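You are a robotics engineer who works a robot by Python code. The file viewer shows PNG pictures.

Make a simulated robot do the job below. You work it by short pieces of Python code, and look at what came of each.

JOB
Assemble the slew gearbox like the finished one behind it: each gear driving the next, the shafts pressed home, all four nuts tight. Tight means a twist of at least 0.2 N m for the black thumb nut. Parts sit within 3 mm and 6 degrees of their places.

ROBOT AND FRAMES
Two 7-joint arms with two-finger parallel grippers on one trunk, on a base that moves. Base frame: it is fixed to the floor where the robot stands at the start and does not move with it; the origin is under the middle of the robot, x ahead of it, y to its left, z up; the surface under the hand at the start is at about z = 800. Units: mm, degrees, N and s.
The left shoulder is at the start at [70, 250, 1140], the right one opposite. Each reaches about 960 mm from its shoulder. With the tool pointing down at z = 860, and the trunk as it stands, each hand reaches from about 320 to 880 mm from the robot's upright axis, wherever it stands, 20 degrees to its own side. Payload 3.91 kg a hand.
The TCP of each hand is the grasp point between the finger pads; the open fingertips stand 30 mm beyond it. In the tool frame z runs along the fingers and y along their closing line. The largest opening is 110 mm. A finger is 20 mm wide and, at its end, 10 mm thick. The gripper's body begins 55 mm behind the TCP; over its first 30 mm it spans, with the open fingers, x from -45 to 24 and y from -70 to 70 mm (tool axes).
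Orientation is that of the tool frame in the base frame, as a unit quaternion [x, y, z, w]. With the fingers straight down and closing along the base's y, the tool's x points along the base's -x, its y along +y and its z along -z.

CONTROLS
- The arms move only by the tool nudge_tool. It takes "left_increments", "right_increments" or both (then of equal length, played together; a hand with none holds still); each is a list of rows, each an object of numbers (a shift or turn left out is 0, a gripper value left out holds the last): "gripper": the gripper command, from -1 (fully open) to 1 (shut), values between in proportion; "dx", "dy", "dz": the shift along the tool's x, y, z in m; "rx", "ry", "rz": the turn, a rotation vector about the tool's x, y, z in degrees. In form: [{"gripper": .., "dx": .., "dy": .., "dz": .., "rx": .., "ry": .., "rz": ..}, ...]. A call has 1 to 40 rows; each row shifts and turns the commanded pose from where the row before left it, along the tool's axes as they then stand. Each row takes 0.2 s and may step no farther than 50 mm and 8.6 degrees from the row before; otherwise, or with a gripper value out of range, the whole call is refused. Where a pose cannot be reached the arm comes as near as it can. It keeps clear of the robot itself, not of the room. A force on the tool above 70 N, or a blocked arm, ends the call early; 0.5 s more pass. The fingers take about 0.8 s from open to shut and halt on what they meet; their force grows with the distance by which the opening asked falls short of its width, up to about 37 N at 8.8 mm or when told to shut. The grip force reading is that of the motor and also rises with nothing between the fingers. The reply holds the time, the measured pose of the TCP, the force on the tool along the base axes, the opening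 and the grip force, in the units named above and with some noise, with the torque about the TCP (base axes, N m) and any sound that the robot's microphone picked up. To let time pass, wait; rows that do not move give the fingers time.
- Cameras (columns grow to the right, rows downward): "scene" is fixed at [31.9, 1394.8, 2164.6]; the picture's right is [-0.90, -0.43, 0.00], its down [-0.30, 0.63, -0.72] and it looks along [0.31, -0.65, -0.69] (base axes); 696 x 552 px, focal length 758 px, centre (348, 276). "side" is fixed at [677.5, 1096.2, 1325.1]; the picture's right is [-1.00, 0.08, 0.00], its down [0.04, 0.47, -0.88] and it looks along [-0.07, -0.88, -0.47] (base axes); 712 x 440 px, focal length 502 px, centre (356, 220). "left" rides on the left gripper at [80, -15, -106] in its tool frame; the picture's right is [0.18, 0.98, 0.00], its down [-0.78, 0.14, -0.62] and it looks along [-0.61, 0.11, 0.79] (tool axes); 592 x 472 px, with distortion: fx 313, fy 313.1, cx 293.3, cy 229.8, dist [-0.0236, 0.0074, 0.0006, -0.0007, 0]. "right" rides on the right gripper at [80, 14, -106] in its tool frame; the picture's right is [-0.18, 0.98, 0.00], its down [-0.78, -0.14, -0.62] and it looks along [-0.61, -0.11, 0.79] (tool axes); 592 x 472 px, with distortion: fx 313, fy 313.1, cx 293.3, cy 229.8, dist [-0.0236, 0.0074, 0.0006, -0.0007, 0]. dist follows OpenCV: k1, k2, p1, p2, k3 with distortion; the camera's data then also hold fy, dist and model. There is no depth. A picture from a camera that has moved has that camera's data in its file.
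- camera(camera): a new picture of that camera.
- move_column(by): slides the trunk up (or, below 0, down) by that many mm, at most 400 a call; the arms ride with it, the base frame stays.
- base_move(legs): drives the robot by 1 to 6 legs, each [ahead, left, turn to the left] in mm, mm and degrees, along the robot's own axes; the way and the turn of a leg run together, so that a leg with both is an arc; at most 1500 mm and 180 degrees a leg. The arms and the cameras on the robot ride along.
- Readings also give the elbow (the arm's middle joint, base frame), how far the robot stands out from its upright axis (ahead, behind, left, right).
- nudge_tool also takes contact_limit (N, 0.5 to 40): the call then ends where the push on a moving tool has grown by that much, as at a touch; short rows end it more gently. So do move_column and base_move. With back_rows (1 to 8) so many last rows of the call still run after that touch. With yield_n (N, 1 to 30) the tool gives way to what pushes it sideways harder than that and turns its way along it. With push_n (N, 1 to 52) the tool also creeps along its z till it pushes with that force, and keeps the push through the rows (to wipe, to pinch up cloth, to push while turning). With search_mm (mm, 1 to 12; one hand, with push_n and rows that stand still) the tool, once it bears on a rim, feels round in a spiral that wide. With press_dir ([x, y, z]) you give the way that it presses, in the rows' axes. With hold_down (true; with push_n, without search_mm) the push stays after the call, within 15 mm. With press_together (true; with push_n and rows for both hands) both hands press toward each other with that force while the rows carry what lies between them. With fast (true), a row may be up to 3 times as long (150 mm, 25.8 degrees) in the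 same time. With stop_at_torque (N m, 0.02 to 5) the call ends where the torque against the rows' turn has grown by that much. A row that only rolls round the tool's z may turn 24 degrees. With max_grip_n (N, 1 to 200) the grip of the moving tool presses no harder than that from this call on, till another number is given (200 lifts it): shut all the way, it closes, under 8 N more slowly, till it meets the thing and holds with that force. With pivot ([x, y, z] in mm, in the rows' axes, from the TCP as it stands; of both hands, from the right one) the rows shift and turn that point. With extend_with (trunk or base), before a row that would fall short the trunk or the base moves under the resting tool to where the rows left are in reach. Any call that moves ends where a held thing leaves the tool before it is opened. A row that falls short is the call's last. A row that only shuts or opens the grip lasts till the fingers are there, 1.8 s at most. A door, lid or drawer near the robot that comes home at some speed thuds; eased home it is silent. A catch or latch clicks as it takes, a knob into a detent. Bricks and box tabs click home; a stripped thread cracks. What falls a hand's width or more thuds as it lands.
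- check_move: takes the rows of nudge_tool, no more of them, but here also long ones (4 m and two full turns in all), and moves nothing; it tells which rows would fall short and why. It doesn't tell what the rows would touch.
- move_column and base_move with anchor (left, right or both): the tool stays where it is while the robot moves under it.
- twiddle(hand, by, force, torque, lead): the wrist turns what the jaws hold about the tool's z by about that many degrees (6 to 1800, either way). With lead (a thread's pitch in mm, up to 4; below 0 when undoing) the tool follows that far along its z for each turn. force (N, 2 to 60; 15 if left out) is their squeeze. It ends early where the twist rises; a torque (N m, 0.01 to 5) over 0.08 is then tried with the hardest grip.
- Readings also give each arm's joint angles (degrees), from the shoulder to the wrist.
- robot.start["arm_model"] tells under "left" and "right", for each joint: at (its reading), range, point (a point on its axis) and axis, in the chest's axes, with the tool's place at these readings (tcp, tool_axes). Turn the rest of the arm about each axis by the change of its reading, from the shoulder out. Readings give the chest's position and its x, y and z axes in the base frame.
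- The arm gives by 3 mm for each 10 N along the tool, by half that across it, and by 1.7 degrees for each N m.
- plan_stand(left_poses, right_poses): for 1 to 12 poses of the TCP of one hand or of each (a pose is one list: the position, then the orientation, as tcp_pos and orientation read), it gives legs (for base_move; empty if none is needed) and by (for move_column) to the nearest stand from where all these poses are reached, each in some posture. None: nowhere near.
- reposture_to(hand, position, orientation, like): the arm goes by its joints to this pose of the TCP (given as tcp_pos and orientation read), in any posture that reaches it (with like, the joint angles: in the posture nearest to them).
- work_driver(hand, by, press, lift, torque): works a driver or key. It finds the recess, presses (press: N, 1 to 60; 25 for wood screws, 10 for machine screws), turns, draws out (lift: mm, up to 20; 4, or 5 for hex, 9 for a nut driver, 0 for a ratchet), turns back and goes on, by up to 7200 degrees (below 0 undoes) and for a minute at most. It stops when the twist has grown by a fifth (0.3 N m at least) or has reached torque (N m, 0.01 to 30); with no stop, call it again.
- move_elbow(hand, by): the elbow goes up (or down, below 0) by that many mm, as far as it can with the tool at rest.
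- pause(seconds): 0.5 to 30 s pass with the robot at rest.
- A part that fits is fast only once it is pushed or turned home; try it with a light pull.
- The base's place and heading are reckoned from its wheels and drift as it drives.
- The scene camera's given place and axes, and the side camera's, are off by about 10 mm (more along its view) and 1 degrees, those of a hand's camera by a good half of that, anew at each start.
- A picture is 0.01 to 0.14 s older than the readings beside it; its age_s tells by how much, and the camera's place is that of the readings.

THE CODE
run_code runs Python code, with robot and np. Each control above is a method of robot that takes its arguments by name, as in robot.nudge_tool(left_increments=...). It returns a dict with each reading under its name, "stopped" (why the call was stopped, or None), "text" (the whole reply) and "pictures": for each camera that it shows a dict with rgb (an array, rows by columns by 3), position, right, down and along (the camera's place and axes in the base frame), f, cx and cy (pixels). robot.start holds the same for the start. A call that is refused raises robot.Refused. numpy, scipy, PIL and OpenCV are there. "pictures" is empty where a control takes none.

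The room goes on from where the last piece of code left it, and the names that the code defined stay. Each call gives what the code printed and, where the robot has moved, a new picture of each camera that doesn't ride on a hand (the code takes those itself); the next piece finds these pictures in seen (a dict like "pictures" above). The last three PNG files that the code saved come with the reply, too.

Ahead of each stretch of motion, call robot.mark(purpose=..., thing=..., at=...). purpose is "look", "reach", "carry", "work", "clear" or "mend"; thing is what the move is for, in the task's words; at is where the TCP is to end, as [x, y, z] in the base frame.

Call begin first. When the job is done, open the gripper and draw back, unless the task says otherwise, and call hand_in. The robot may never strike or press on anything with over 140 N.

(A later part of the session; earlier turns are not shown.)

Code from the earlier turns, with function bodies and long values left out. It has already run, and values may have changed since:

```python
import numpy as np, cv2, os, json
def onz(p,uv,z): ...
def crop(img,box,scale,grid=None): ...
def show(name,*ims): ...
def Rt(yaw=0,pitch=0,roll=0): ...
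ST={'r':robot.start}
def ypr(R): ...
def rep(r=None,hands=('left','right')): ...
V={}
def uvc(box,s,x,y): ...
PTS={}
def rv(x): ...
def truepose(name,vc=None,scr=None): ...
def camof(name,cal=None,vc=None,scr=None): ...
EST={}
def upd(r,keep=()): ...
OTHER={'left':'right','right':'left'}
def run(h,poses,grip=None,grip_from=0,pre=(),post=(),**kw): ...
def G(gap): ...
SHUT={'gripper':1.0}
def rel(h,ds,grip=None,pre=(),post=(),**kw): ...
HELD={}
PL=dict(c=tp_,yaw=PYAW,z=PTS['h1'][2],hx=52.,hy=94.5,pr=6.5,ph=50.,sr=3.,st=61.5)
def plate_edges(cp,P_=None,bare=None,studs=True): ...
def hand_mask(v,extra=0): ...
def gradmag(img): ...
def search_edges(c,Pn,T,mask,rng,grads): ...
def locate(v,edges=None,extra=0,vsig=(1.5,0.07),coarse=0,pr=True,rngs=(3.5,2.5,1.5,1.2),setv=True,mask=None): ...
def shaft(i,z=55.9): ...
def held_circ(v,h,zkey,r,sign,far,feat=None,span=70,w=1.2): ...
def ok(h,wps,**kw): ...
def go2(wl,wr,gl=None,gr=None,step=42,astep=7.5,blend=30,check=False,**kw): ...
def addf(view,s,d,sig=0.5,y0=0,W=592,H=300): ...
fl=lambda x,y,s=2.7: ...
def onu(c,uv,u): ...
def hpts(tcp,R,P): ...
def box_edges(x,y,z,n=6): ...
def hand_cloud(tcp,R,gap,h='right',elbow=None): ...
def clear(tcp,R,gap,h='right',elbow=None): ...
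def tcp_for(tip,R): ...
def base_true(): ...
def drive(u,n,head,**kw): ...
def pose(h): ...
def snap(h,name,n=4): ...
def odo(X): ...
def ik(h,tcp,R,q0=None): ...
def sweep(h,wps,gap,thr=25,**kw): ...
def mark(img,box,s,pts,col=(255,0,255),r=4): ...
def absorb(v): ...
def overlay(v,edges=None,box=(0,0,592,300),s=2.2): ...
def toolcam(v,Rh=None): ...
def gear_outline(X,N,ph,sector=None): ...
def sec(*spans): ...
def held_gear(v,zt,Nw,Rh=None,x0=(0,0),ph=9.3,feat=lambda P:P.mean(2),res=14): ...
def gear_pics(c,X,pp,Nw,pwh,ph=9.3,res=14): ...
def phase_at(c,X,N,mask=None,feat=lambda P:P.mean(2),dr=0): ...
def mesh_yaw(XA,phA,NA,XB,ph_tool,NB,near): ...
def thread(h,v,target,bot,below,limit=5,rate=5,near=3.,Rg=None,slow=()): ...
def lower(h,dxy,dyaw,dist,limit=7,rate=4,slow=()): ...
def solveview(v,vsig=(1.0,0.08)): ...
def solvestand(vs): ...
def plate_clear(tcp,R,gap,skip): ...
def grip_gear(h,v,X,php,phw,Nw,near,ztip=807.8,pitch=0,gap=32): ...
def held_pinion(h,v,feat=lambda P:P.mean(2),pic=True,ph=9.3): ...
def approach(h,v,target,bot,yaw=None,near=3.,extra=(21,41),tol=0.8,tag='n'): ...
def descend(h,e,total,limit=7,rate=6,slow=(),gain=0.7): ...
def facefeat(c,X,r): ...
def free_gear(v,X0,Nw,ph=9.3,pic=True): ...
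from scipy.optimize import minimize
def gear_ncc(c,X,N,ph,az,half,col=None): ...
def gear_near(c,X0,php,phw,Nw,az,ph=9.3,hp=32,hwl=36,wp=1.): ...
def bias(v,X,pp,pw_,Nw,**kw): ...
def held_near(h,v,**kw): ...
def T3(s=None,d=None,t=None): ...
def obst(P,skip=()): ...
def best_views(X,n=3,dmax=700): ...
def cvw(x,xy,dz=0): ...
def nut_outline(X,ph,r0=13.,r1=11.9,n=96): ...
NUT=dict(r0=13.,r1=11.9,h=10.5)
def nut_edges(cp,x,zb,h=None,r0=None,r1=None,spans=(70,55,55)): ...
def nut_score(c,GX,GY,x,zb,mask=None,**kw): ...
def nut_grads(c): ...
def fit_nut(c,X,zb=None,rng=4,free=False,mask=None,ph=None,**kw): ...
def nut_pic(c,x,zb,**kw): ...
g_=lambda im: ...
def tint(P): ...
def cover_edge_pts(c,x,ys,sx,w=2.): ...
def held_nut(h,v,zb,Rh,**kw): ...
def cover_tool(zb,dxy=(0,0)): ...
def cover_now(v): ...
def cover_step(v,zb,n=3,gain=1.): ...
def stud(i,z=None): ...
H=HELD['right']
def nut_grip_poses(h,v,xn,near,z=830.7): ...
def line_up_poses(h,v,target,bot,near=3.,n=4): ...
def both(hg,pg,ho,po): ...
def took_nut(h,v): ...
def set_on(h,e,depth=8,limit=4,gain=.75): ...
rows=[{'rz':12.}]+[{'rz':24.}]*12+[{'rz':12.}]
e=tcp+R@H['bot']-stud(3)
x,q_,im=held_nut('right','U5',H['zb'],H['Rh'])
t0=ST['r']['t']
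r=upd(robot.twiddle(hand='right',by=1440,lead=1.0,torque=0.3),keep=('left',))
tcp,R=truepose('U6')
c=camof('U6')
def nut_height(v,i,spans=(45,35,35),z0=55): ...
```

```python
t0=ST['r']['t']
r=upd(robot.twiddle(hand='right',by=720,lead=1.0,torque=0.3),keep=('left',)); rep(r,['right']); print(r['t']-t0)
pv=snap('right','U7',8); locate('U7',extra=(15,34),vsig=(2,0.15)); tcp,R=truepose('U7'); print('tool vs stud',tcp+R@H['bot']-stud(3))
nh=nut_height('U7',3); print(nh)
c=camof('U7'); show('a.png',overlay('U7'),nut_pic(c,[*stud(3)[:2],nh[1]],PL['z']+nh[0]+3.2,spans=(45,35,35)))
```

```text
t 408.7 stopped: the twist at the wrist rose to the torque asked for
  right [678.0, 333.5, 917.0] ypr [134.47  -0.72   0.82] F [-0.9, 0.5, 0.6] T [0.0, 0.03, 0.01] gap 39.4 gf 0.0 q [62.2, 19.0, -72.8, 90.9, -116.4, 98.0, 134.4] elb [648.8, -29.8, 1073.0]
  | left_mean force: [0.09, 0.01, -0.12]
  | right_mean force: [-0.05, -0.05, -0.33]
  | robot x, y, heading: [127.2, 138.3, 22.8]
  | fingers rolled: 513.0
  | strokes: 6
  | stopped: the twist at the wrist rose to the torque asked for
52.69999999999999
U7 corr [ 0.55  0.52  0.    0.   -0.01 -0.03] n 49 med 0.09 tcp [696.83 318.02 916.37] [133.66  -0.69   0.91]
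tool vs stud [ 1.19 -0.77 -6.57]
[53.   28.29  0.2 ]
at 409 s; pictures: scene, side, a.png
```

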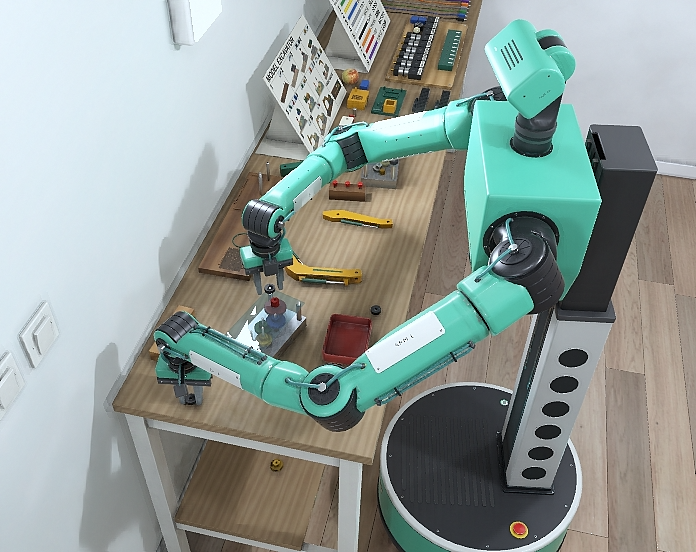

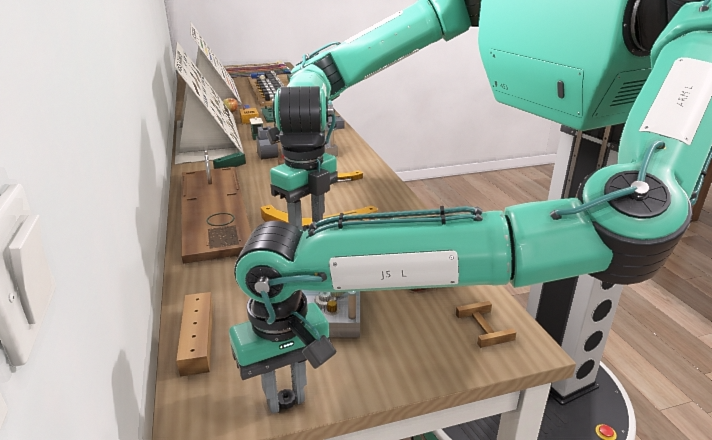

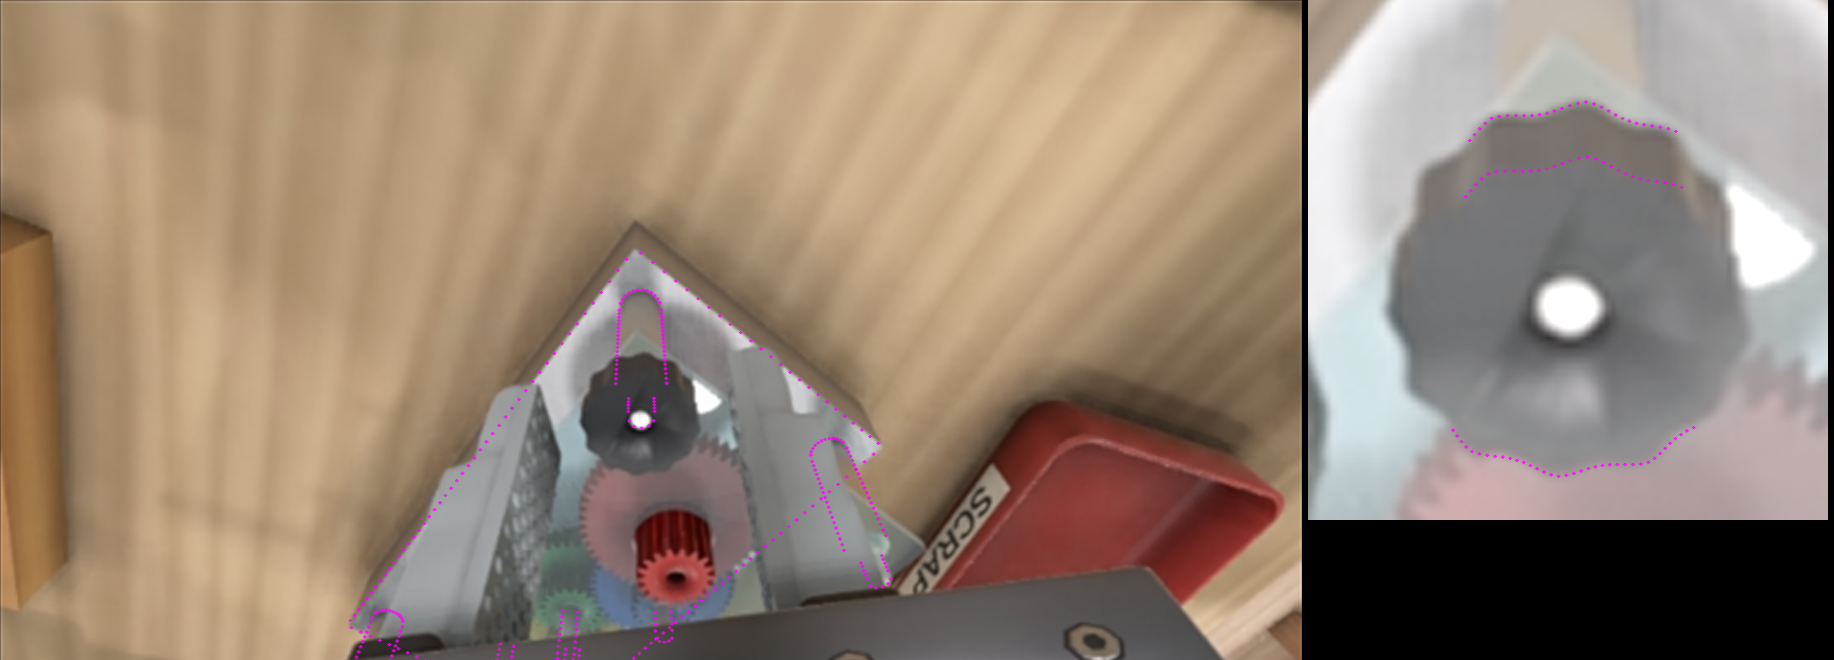

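```python
EST['left']=truepose('V1g'); EST['right']=truepose('U7'); HL=HELD['left']
pl,Rl=pose('left'); pr,Rr=pose('right')
Rg=rv([0,0,88])@HL['Rh']; hov=stud(0)+[0,0,11]-Rg@HL['bot']
R4=Rt(-70); h4=np.r_[PTS['nut4'][:2],878]
wl=[(pl+[0,0,75],rv([0,0,15])@Rl),(pl+[-25,-35,135],rv([0,0,70])@Rl),(hov+[8,12,28],rv([0,0,-12])@Rg),(hov,Rg)]
wr=[(pr+[10,-80,100],rv([0,0,15])@Rr),(h4+[-45,110,130],rv([0,0,-12])@R4),(h4+[0,0,45],R4),(h4,R4)]
sweep('right',[(pr+[0,0,45],Rr)]+wr,40,blend=50)
robot.mark(purpose='clear',thing='black thumb nut',at=odo(pr+[0,0,45]))
r=run('right',[(pr+[0,0,12],Rr),(pr+[0,0,45],Rr)])
if not r['stopped'] and go2(wl,wr,None,None,blend=50,check=True):
    robot.mark(purpose='carry',thing='black thumb nut',at=odo(stud(0,56)-Rg@HL['bot']))
    r=go2(wl,wr,None,None,blend=50); rep(r)
    snap('right','X1',6); pv=snap('left','V2',8); locate('V2',extra=(15,34),vsig=(3,0.15),coarse=5)
    x,q_,im=held_nut('left','V2',HL['zb'],HL['Rh']); print(x,q_)
    show('a.png',overlay('V2',s=2.6))
    xn4,q_=fit_nut(camof('X1'),PTS['nut4'],zb=NUT['zb'],rng=6); print(xn4,q_); show('b.png',im,nut_pic(camof('X1'),xn4,NUT['zb']),crop(V['X1']['rgb'],(100,0,500,300),1.7))
```

```text
clear {'p1': (107.7, 'fing'), 'wall': (185.5, 'cam'), 'pin1': (210.4, 'fing'), 'pin2': (201.7, 'fing'), 'block': (177.3, 'fing'), 'p1board': (107.8, 'fing')} q [  51.   87.  -81.   57.  -74.   64. -122.] err 0.0
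t 416.3 stopped: None
  left [610.3, 503.4, 931.5] ypr [88.7  -0.24  0.08] F [1.5, -0.2, 1.1] T [0.01, 0.02, 0.02] gap 24.4 gf 37.1 q [55.3, 31.2, -60.8, 98.0, 61.8, -102.0, 122.1] elb [293.3, 689.5, 1059.6]
  right [800.7, -503.0, 876.4] ypr [-69.22  -0.04   0.25] F [0.9, -0.3, 0.3] T [-0.03, -0.05, -0.01] gap 39.4 gf 0.1 q [54.2, 87.8, -85.1, 57.7, -73.2, 63.2, -122.2] elb [475.2, -420.6, 1227.3]
  | left joints allow a turn about the tool's z of: [300.0, -60.0]
  | right joints allow a turn about the tool's z of: [290.0, -50.0]
  | robot x, y, heading: [127.2, 138.3, 22.8]
X1 reading - reckoned [-1.21 -0.55 -1.57]
V2 reading - reckoned [-0.18  1.23 -1.31]
V2 corr [ 0.96 -0.44  0.95  0.02 -0.01 -0.15] n 198 med 0.12 tcp [631.89 488.83 932.76] [87.69 -0.11  0.03]
[ 0.68  0.06 15.02] 0.494
[ 807.66 -521.3     4.33] 0.277
at 416 s; pictures: scene, side, a.png, b.png
```

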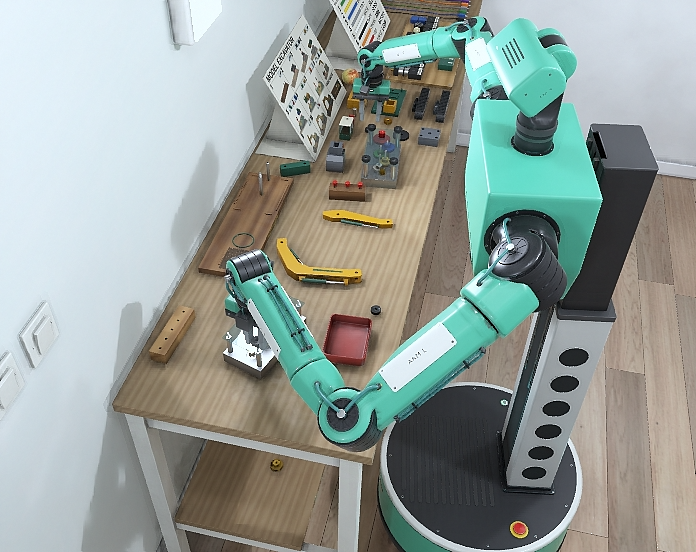

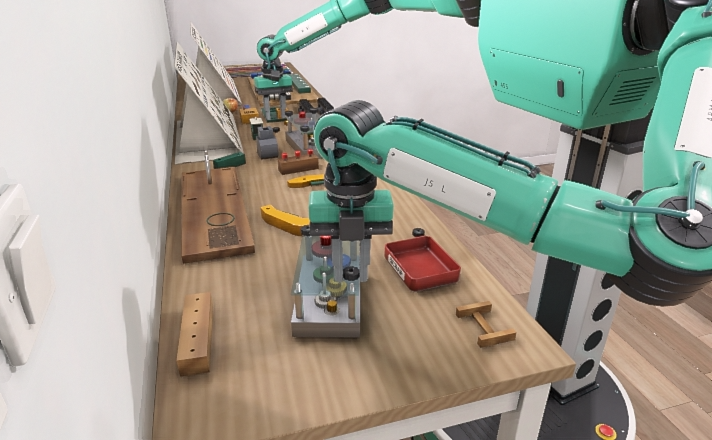

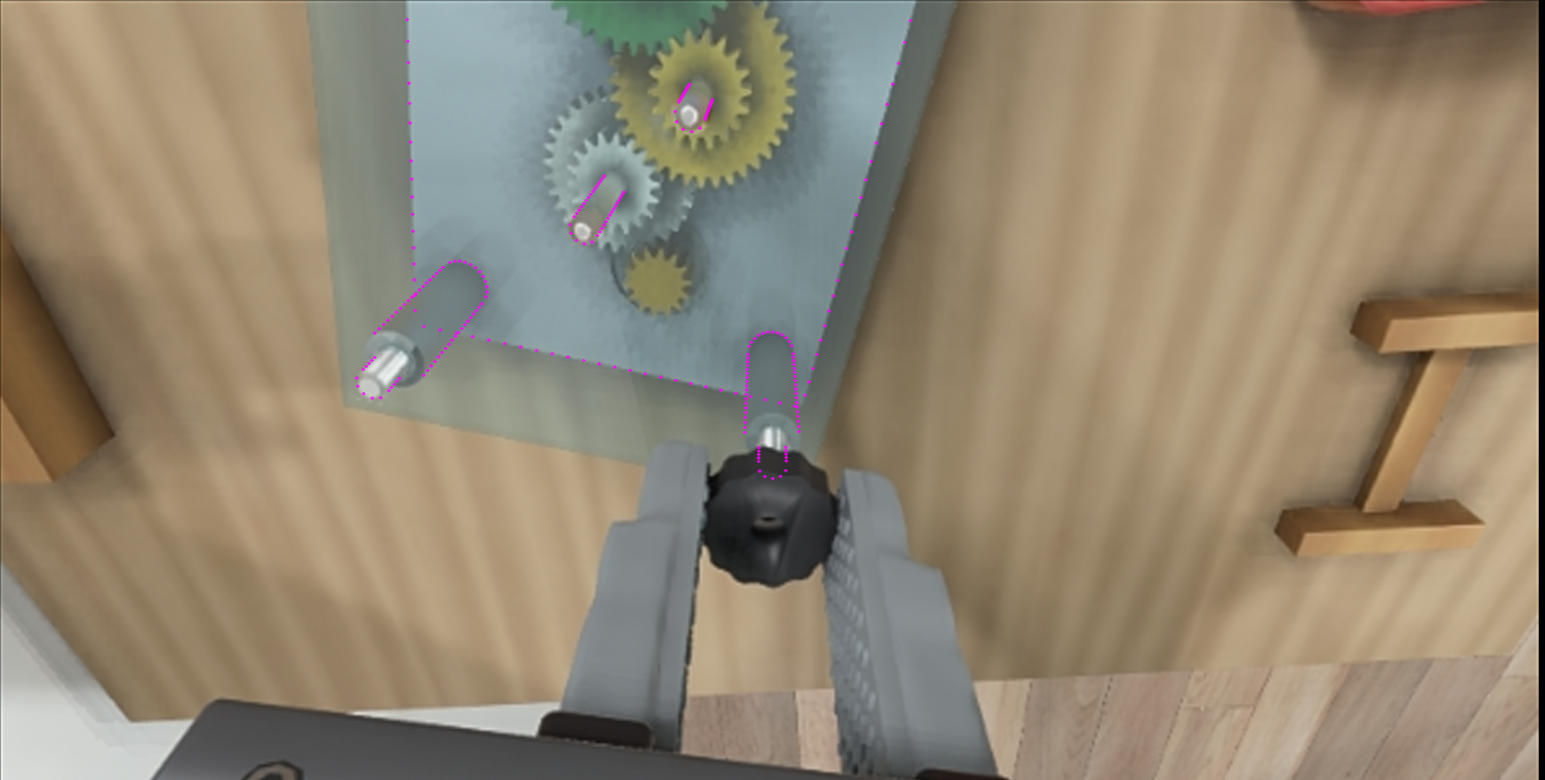

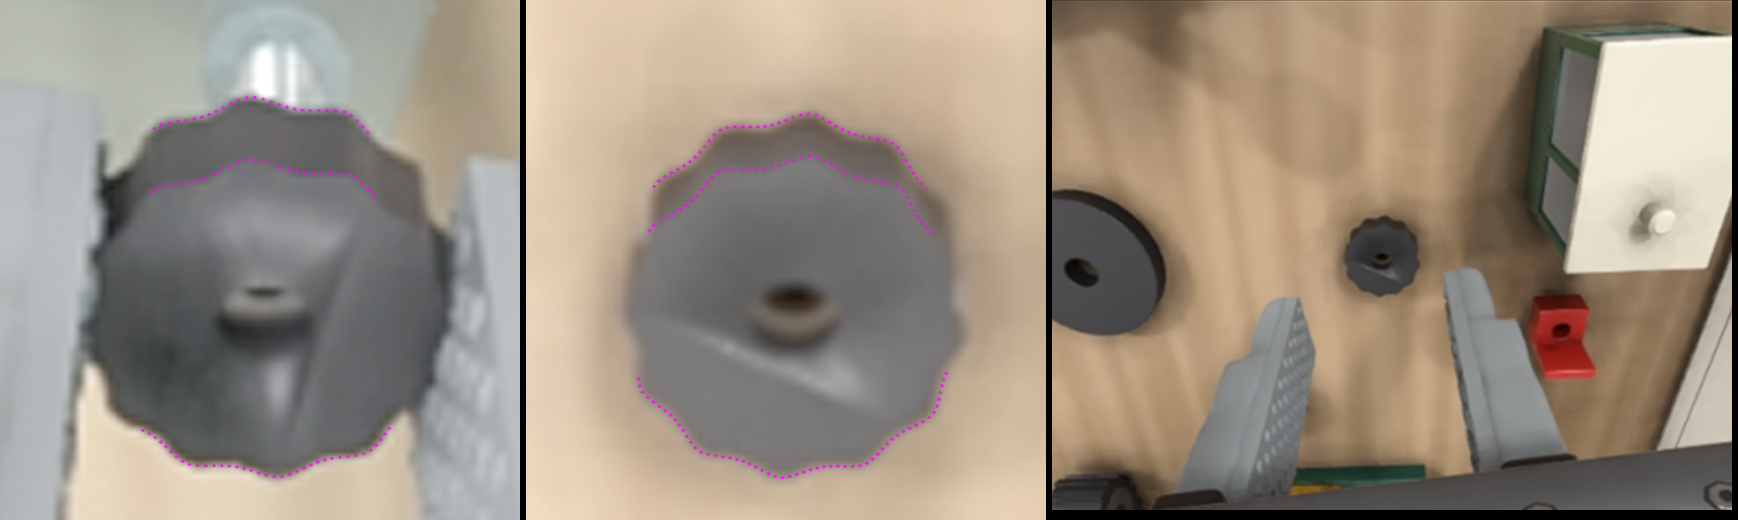

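```python
c=camof('X1'); R_=rv([0,0,70.7])
for q,z in (((1600,40),850),((1565,272),850),((1600,40),845),((1565,272),845),((1528,190),798),((1545,30),798),((1535,297),798),((1545,375),820)):
    X=onz(c,uvc((100,0,500,300),1.7,q[0]-1052,q[1]),z); print(q,z,(R_@(X-np.r_[xn4[:2],0]))[:2])
print((R_@(np.array(PTS['cabpin'])-np.r_[xn4[:2],0])), (R_@(onz(c,uvc((100,0,500,300),1.7,1662-1052,220),857.8)-np.r_[xn4[:2],0])))
```

```text
(1600, 40) 850 [-58.77  55.1 ]
(1565, 272) 850 [-7.47 49.91]
(1600, 40) 845 [-58.08  56.77]
(1565, 272) 845 [-4.77 51.37]
(1528, 190) 798 [-11.91  51.73]
(1545, 30) 798 [-56.56  56.78]
(1535, 297) 798 [29.2  54.21]
(1545, 375) 820 [49.89 52.99]
[-22.28  68.56 857.83] [-21.29  69.48 857.8 ]
at 416 s; pictures: none, as the robot has not moved
```

```python
pg=nut_grip_poses('right','X1',xn4,-70); po=line_up_poses('left','V2',stud(0),HL['bot'],near=2.5)
r=both('right',pg,'left',po); rep(r)
im=took_nut('right','X1g'); pv=snap('left','V3',8); locate('V3',extra=(15,34),vsig=(2,0.15)); tcp,R=truepose('V3'); e=tcp+R@HL['bot']-stud(0); print('now',e)
def set_on(h,e,depth=8,limit=4,gain=.75):
    ds=[(-e[0]*gain,-e[1]*gain,-0.7)]; z=e[2]-0.7
    while z>-depth: ds.append((0,0,-1.3)); z-=1.3
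    r=rel(h,ds,contact_limit=limit); rep(r,[h]); return r
if np.linalg.norm(e[:2])<1.5:
    r=set_on('left',e)
    pv=snap('left','V4',8); locate('V4',extra=(15,34),vsig=(2,0.15)); tcp,R=truepose('V4'); e=tcp+R@HL['bot']-stud(0); print('now',e,nut_height('V4',0))
    show('a.png',overlay('V4',box=(170,60,420,260),s=4),im)
```

```text
offset [ 0.78  0.72 10.63]
t 418.6 stopped: None
  left [610.1, 502.9, 924.7] ypr [88.7  -0.24  0.08] F [0.0, 0.2, -0.4] T [0.0, 0.02, -0.03] gap 24.4 gf 36.7 q [55.2, 31.3, -60.9, 98.3, 61.8, -102.0, 122.3] elb [291.9, 691.0, 1048.9]
  right [802.5, -502.1, 831.1] ypr [-69.73  -0.18  -0.54] F [-0.7, 0.4, -0.2] T [-0.01, 0.0, 0.03] gap 24.4 gf 36.9 q [51.3, 83.9, -86.4, 53.1, -70.5, 60.6, -123.7] elb [489.4, -413.1, 1202.6]
  | left_mean force: [0.21, -0.07, -0.17]
  | right_mean force: [0.18, 0.18, 0.13]
  | left joints allow a turn about the tool's z of: [300.0, -60.0]
  | right joints allow a turn about the tool's z of: [290.0, -40.0]
  | robot x, y, heading: [127.2, 138.3, 22.8]
X1g reading - reckoned [0.64 1.68 0.58]
right zb -30.278096151139607 [ 1.84 -0.78 14.38] 0.25
V3 reading - reckoned [-0.73  0.48  0.17]
V3 corr [ 0.19 -0.51  0.51  0.   -0.02 -0.12] n 198 med 0.12 tcp [630.56 488.07 925.31] [87.68 -0.09  0.06]
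now [-0.57 -0.01  3.18]
t 420.4 stopped: stopped in row 6 (left hand): the force on the tool changed by as much as was asked; the commanded pose now lies on the row's line, as far along as the tool got
  left [609.3, 503.9, 921.1] ypr [88.7  -0.08  0.08] F [0.6, -0.5, 0.5] T [0.03, 0.03, -0.02] gap 24.4 gf 37.1 q [55.0, 31.1, -61.0, 98.0, 61.5, -101.7, 122.1] elb [296.7, 689.6, 1046.0]
  | left joints allow a turn about the tool's z of: [300.0, -60.0]
  | robot x, y, heading: [127.2, 138.3, 22.8]
  | stopped in row 6 (left hand): the force on the tool changed by as much as was asked; the commanded pose now lies on the row's line, as far along as the tool got
V4 corr [ 0.92 -0.3   0.66 -0.   -0.02 -0.19] n 200 med 0.11 tcp [631.42 488.09 921.96] [87.69 -0.01  0.07]
now [ 0.28  0.04 -0.16] [52.93 13.58  0.23]
at 420 s; pictures: scene, side, a.png
```

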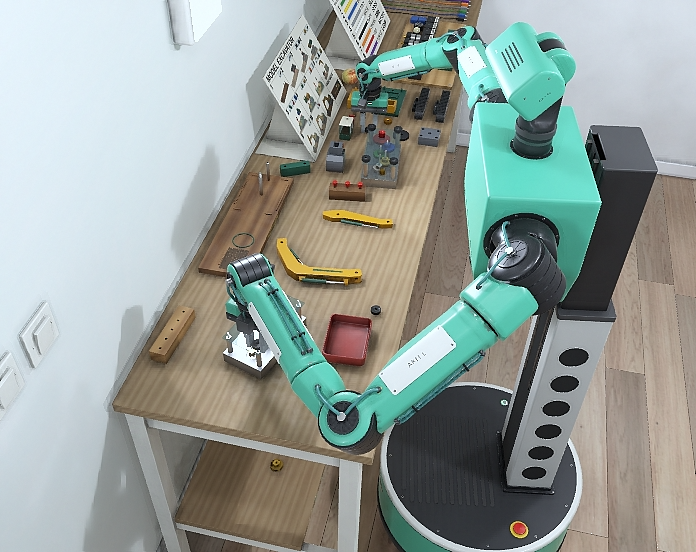

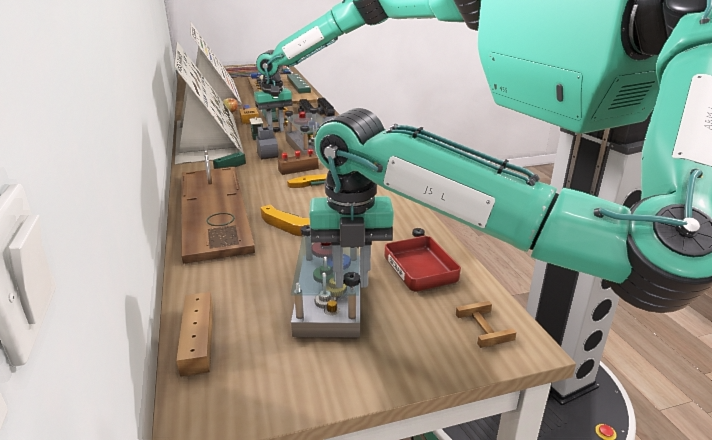

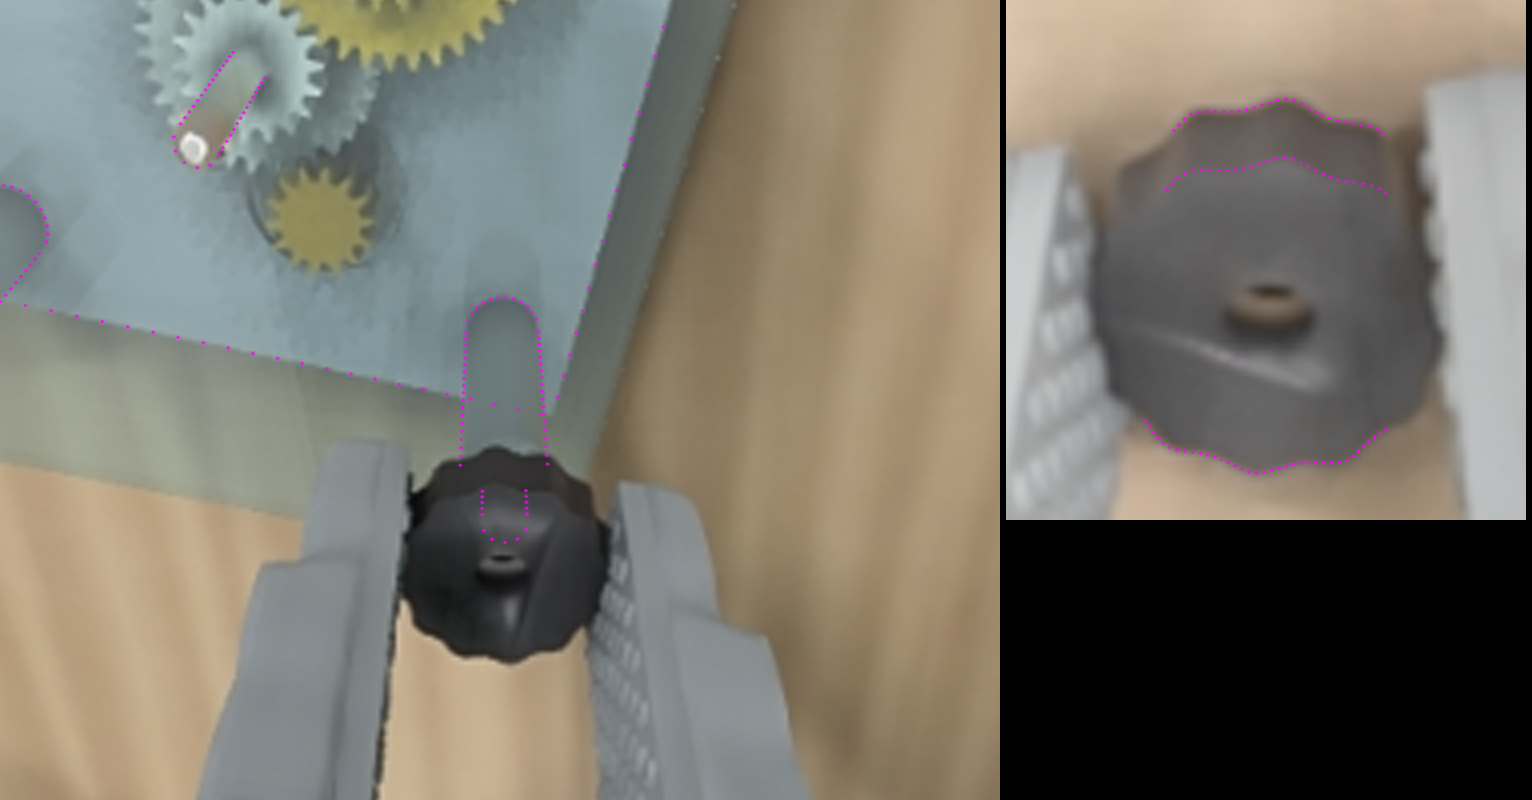

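```python
r=upd(robot.nudge_tool(left_increments=[{'dx':0.}]*2,push_n=5,search_mm=2),keep=('right',)); rep(r,['left'])
pv=snap('left','V5',8); locate('V5',extra=(15,34),vsig=(2,0.15)); tcp,R=truepose('V5'); e=tcp+R@HL['bot']-stud(0); print('now',e,nut_height('V5',0,z0=58))
x,q_,im=held_nut('left','V5',HL['zb'],HL['Rh']); print(x,q_)
show('a.png',overlay('V5',box=(170,60,420,260),s=4),im)
```

```text
t 422.8 stopped: stopped in row 2 (left hand): it sank and bears again, or is held from two sides; the commanded pose is now the measured one
  left [609.8, 503.8, 915.9] ypr [88.7   0.16  0.16] F [-0.4, 1.3, -0.3] T [-0.02, -0.04, -0.02] gap 24.4 gf 36.7 q [54.6, 31.2, -61.1, 97.8, 61.0, -101.3, 121.9] elb [289.6, 689.7, 1047.0]
  | left_mean force: [-0.97, 1.36, 3.24]
  | right_mean force: [0.06, 0.13, 0.09]
  | left joints allow a turn about the tool's z of: [300.0, -60.0]
  | the left tool went since the first touch: [-0.6, 0.6, -5.5]
  | robot x, y, heading: [127.2, 138.3, 22.8]
  | stopped in row 2 (left hand): it sank and bears again, or is held from two sides; the commanded pose is now the measured one
V5 corr [-0.16 -0.43  0.47 -0.01 -0.03 -0.16] n 205 med 0.1 tcp [630.87 488.47 916.48] [87.68  0.14  0.  ]
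now [-0.22  0.51 -5.65] [56.83 12.9   0.43]
[ 0.71  0.08 15.09] 0.455
at 423 s; pictures: scene, side, a.png
```

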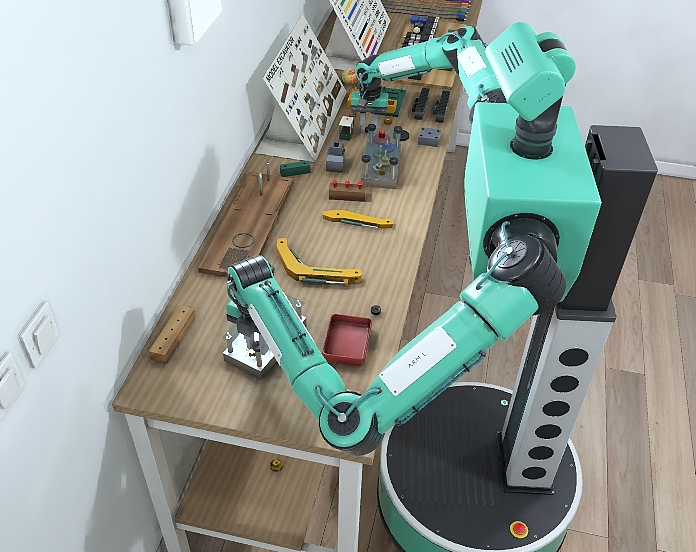

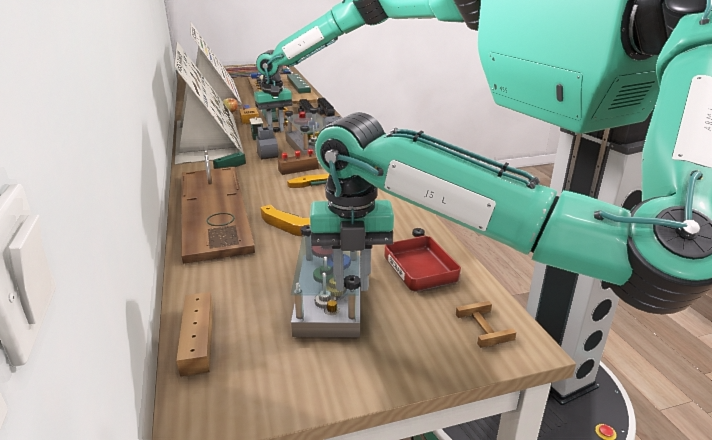

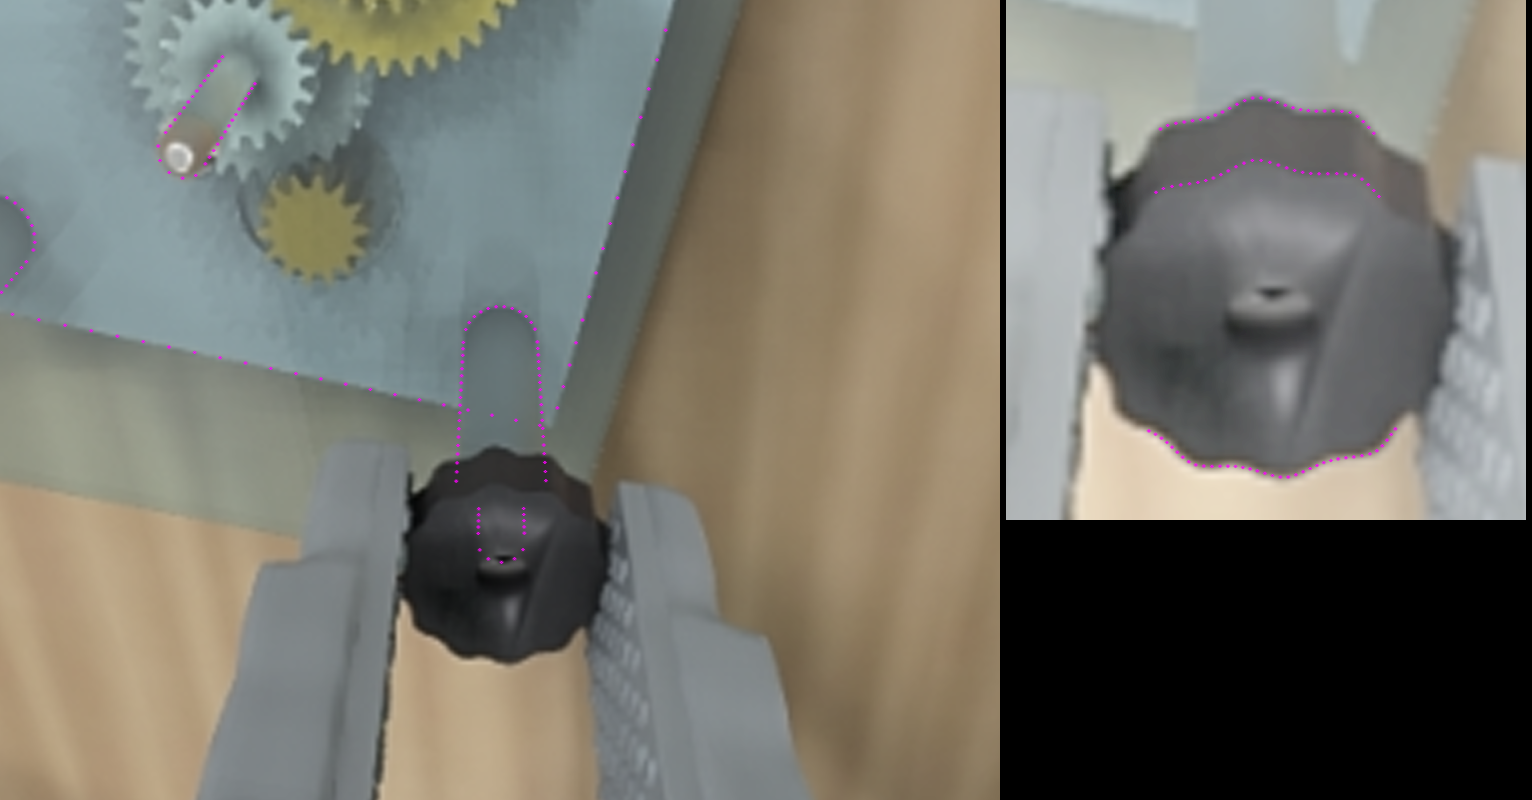

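```python
robot.mark(purpose='work',thing='black thumb nut',at=odo(pose('left')[0]-[0,0,5]))
def first_turn(h):
    r=upd(robot.nudge_tool(**{h+'_increments':[{'rz':12.}]+[{'rz':24.}]*9+[{'rz':12.}]},push_n=4,stop_at_torque=0.15),keep=(OTHER[h],)); rep(r,[h]); return r
def stroke(h,shift=(0,0,0),lead=0.67):
    R=pose(h)[1]; d=R.T@np.array(shift,float)/1000
    rows=[G(32),dict(rz=-8.,dx=float(d[0]),dy=float(d[1]),dz=float(d[2]))]+[{'rz':-24.}]*9+[{'rz':-16.},G(20.5),dict(rz=8.,dz=lead/1000)]+[{'rz':24.}]*9+[{'rz':16.}]
    t0=ST['r']['t']; r=upd(robot.nudge_tool(**{h+'_increments':rows},stop_at_torque=0.15),keep=(OTHER[h],))
    print('stroke',round(r['t']-t0,1),'s',r['stopped'],'F',r[h+'_force'],'T',r[h+'_torque'],'gap',r[h+'_finger_gap'],r[h+'_gripper_force'],'z',r[h+'_tcp_pos'][2],'elb',r[h+'_elbow'],[l for l in r['text'].split('\n') if 'sound' in l or 'heard' in l]); return r
def look_nut(h,v,i,z0=55):
    snap(h,v,6); locate(v,extra=(15,34),vsig=(1.5,0.12),pr=False); tcp,R=truepose(v); e=tcp+R@[0,0,30]-stud(i,0); nh=nut_height(v,i,z0=z0); print(v,'tips vs post',e,'ypr',ypr(R),'nut',nh)
    return e,nh,nut_pic(camof(v),[*stud(i)[:2],nh[1]],PL['z']+nh[0]+3.2,spans=(45,35,35))
r=first_turn('left'); e,nh,im1=look_nut('left','V6',0,58)
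if not r['stopped']:
    r=stroke('left',(0,0,1.0)); e,nh,im2=look_nut('left','V7',0,58); show('a.png',im1,im2); show('b.png',overlay('V7'))
```

```text
t 425.7 stopped: None
  left [609.2, 502.5, 914.7] ypr [-151.18    0.14    0.08] F [-2.2, -2.2, 3.8] T [-0.07, 0.22, -0.01] gap 24.4 gf 36.6 q [70.2, 35.4, -83.0, 97.7, 73.6, -87.4, -112.3] elb [305.5, 718.9, 1125.8]
  | left joints allow a turn about the tool's z of: [60.0, -300.0]
  | robot x, y, heading: [127.1, 138.3, 22.8]
V6 tips vs post [-0.05 -0.06 58.38] ypr [-152.16    0.1     0.04] nut [56.55 13.33  0.43]
stroke 6.1 s None F [-3.6, -2.9, 3.2] T [-0.03, 0.01, 0.02] gap 24.6 16.0 z 913.5 elb [308.7, 722.0, 1134.2] []
V7 tips vs post [-0.49 -0.26 56.53] ypr [-152.79    0.41   -0.14] nut [55.88 12.93  0.43]
at 432 s; pictures: scene, side, a.png, b.png
```

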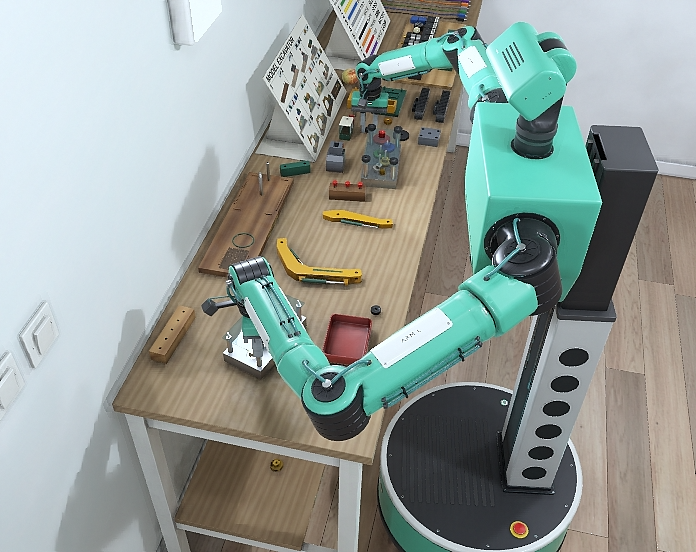

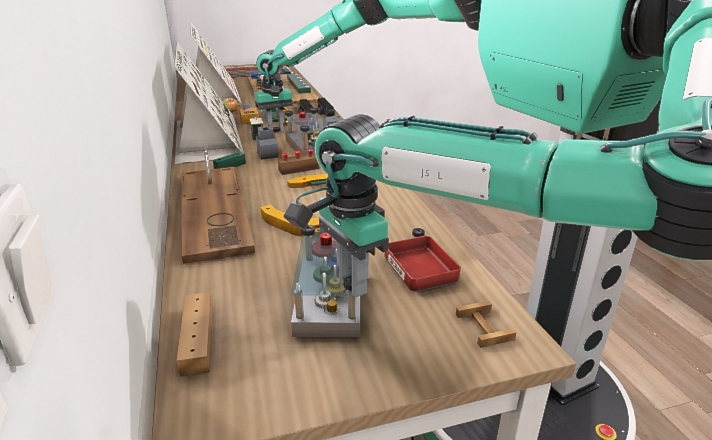

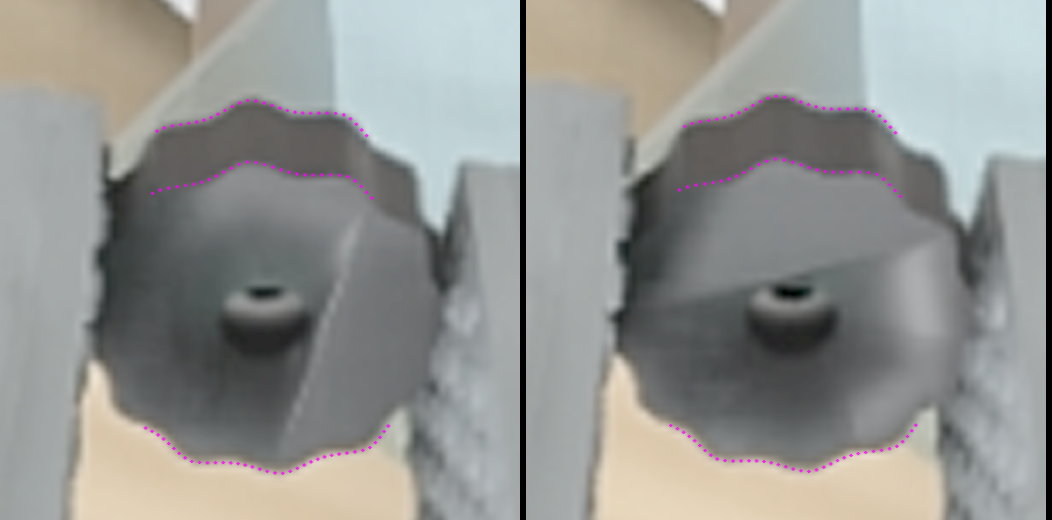

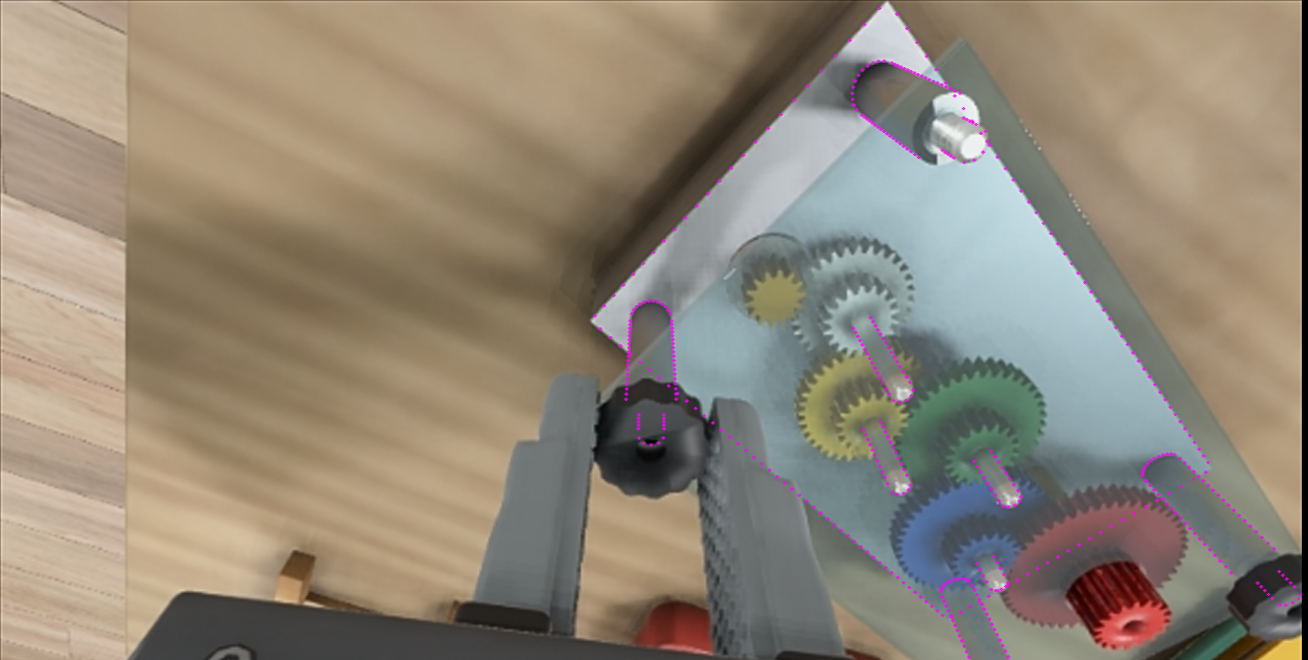

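```python
def run_down(h,i,tag,e,nh,nmax=8,zend=51.5):
    z=nh[0]; r=ST['r']
    for k in range(nmax):
        if z-0.667<zend+0.22: break
        F=np.array(r[h+'_force']); sh=np.r_[np.clip(0.07*F[:2],-.3,.3)*(np.abs(F[:2])>1.5),np.clip(0.7*(z+2.8-e[2]),-1,1.5)]
        r=stroke(h,sh); e,nh,im=look_nut(h,f'{tag}{k}',i,z)
        z=0.6*(z-0.667)+0.4*nh[0]
        if r['stopped']: break
        if abs(z-nh[0])>0.6: print('height is not as expected'); break
    print('estimated height',z); return e,nh,z,im
e,nh,z,im=run_down('left',0,'V8_',e,nh); show('a.png',im)
```

```text
stroke 6.4 s None F [-2.6, 0.1, 1.2] T [-0.11, -0.06, 0.02] gap 24.6 15.2 z 915.2 elb [308.4, 719.7, 1132.0] []
V8_0 tips vs post [ 0.36  0.11 57.88] ypr [-152.49    0.12   -0.12] nut [55.43 12.78  0.43]
stroke 6.2 s None F [0.2, -2.2, 1.2] T [0.02, 0.01, 0.0] gap 24.6 14.8 z 913.3 elb [306.4, 723.3, 1134.8] []
V8_1 tips vs post [ 0.04 -0.02 56.42] ypr [-152.57    0.26   -0.  ] nut [54.48 12.79  0.45]
stroke 6.0 s None F [-1.8, -2.1, 0.6] T [-0.08, -0.04, 0.06] gap 24.6 15.0 z 913.8 elb [306.1, 720.9, 1132.0] []
V8_2 tips vs post [-0.2  -0.19 57.02] ypr [-152.61    0.14   -0.03] nut [53.92 12.4   0.43]
stroke 6.8 s stopped in row 24 (left hand): the torque grew by the amount asked; the commanded pose is now the measured one F [-0.7, 0.6, 0.0] T [-0.05, -0.06, -0.09] gap 24.6 14.9 z 913.0 elb [306.1, 720.9, 1132.0] []
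V8_3 tips vs post [ 0.06 -0.   56.21] ypr [-150.98    0.24   -0.13] nut [53.35 14.43  0.42]
estimated height 53.286284800000004
at 457 s; pictures: scene, side, a.png
```

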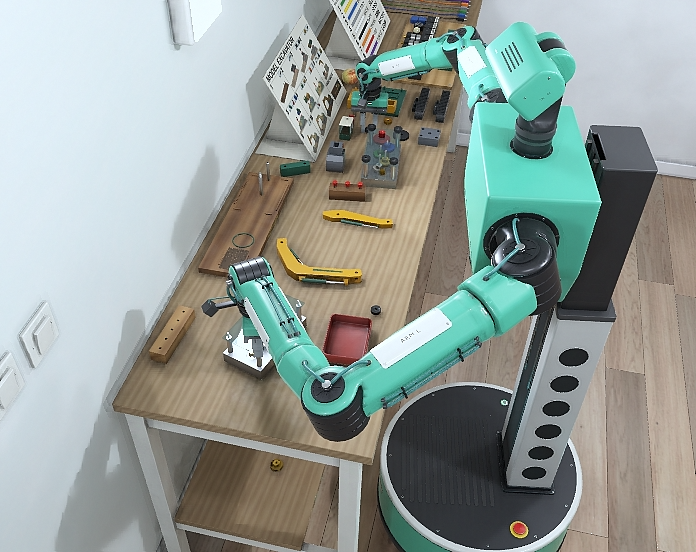

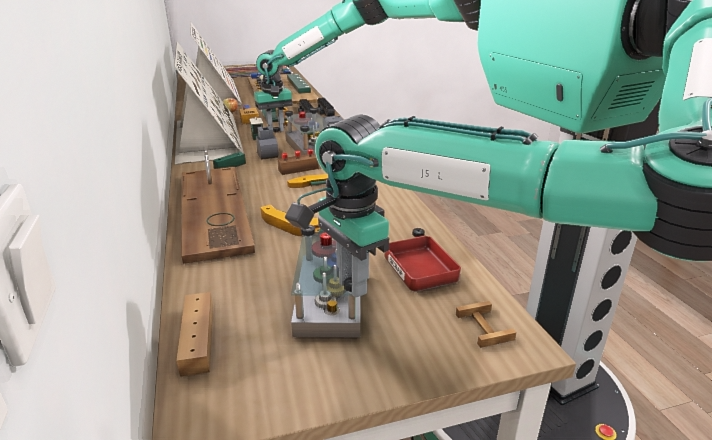

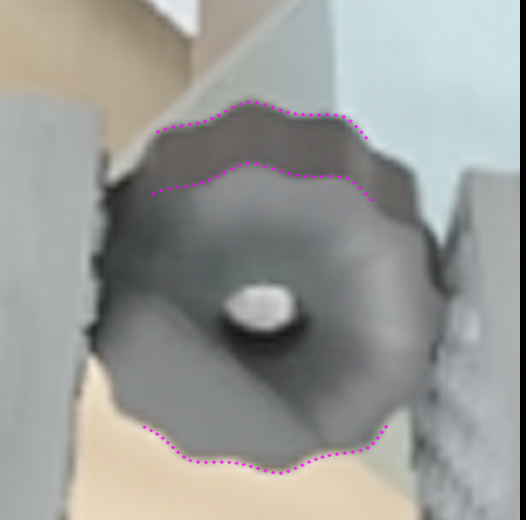

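```python
y0=ypr(pose('left')[1])[0]; t0=ST['r']['t']
r=upd(robot.nudge_tool(left_increments=[SHUT]+[{'rz':2.}]*16,stop_at_torque=0.3),keep=('right',)); rep(r,['left']); print(r['t']-t0, ypr(pose('left')[1])[0]-y0)
e,nh,im2=look_nut('left','V9',0,53); show('a.png',im,im2)
```

```text
t 461.7 stopped: None
  left [608.6, 502.5, 913.0] ypr [178.97   0.34   0.  ] F [-0.1, 0.3, 1.6] T [0.09, 0.03, 0.26] gap 24.5 gf 35.4 q [72.4, 35.6, -86.3, 97.8, 74.9, -85.4, -141.6] elb [308.3, 719.4, 1139.6]
  | left joints allow a turn about the tool's z of: [30.0, -330.0]
  | robot x, y, heading: [127.2, 138.3, 22.8]
4.5 329.0644137014483
V9 tips vs post [-0.03 -0.13 56.15] ypr [177.83   0.21   0.01] nut [53.55 13.56  0.42]
at 462 s; pictures: scene, side, a.png
```

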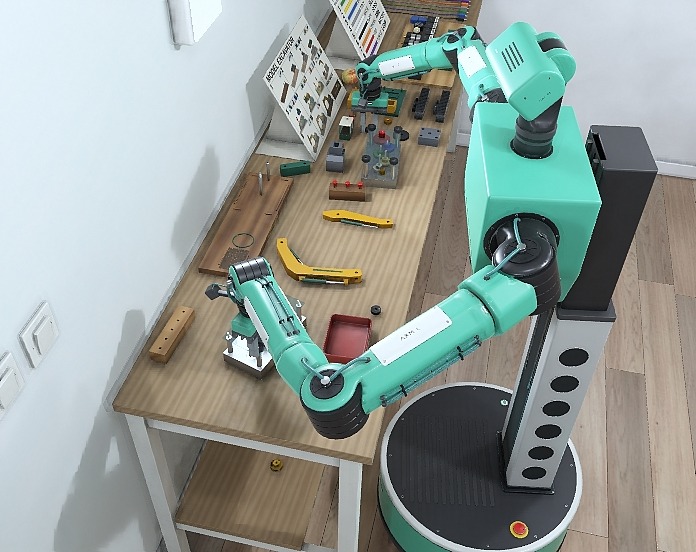

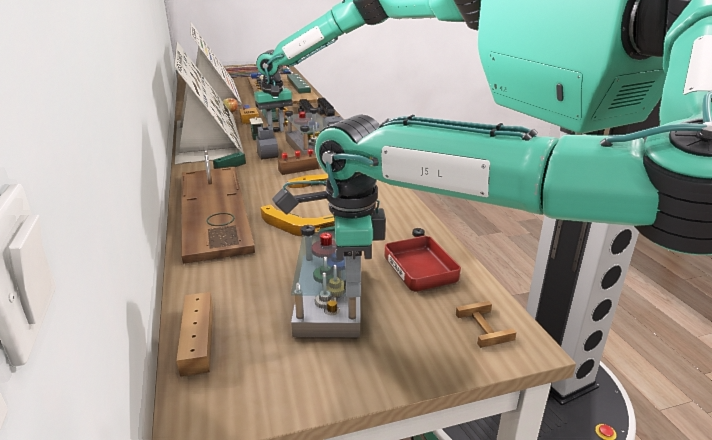

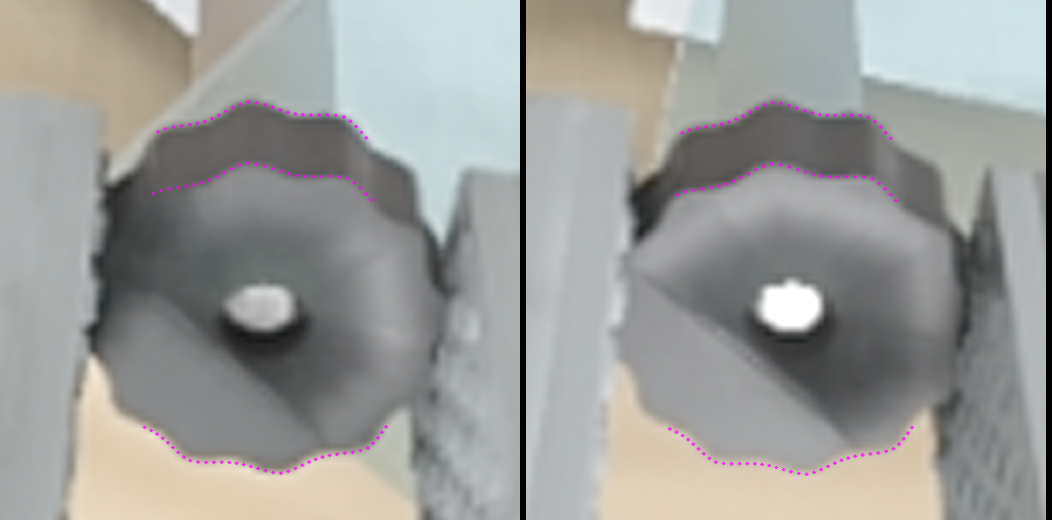

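```python
r=upd(robot.nudge_tool(left_increments=[{'rz':3.}]*5,stop_at_torque=0.2),keep=('right',)); rep(r,['left'])
print([robot.camera(camera='side').get('left_torque') for _ in range(5)])
e,nh,im2=look_nut('left','V10',0,53); show('a.png',im2)
```

```text
t 463.0 stopped: None
  left [608.6, 502.7, 913.0] ypr [164.02   0.34   0.05] F [0.0, 0.4, 0.4] T [0.0, -0.01, 0.23] gap 24.5 gf 35.3 q [73.0, 35.6, -87.2, 97.8, 75.4, -84.9, -156.3] elb [310.0, 720.7, 1141.3]
  | left joints allow a turn about the tool's z of: [10.0, -340.0]
  | robot x, y, heading: [127.2, 138.3, 22.8]
[None, None, None, None, None]
V10 tips vs post [-0.07 -0.15 56.12] ypr [163.05   0.24   0.01] nut [53.48 28.96  0.4 ]
at 463 s; pictures: scene, side, a.png
```

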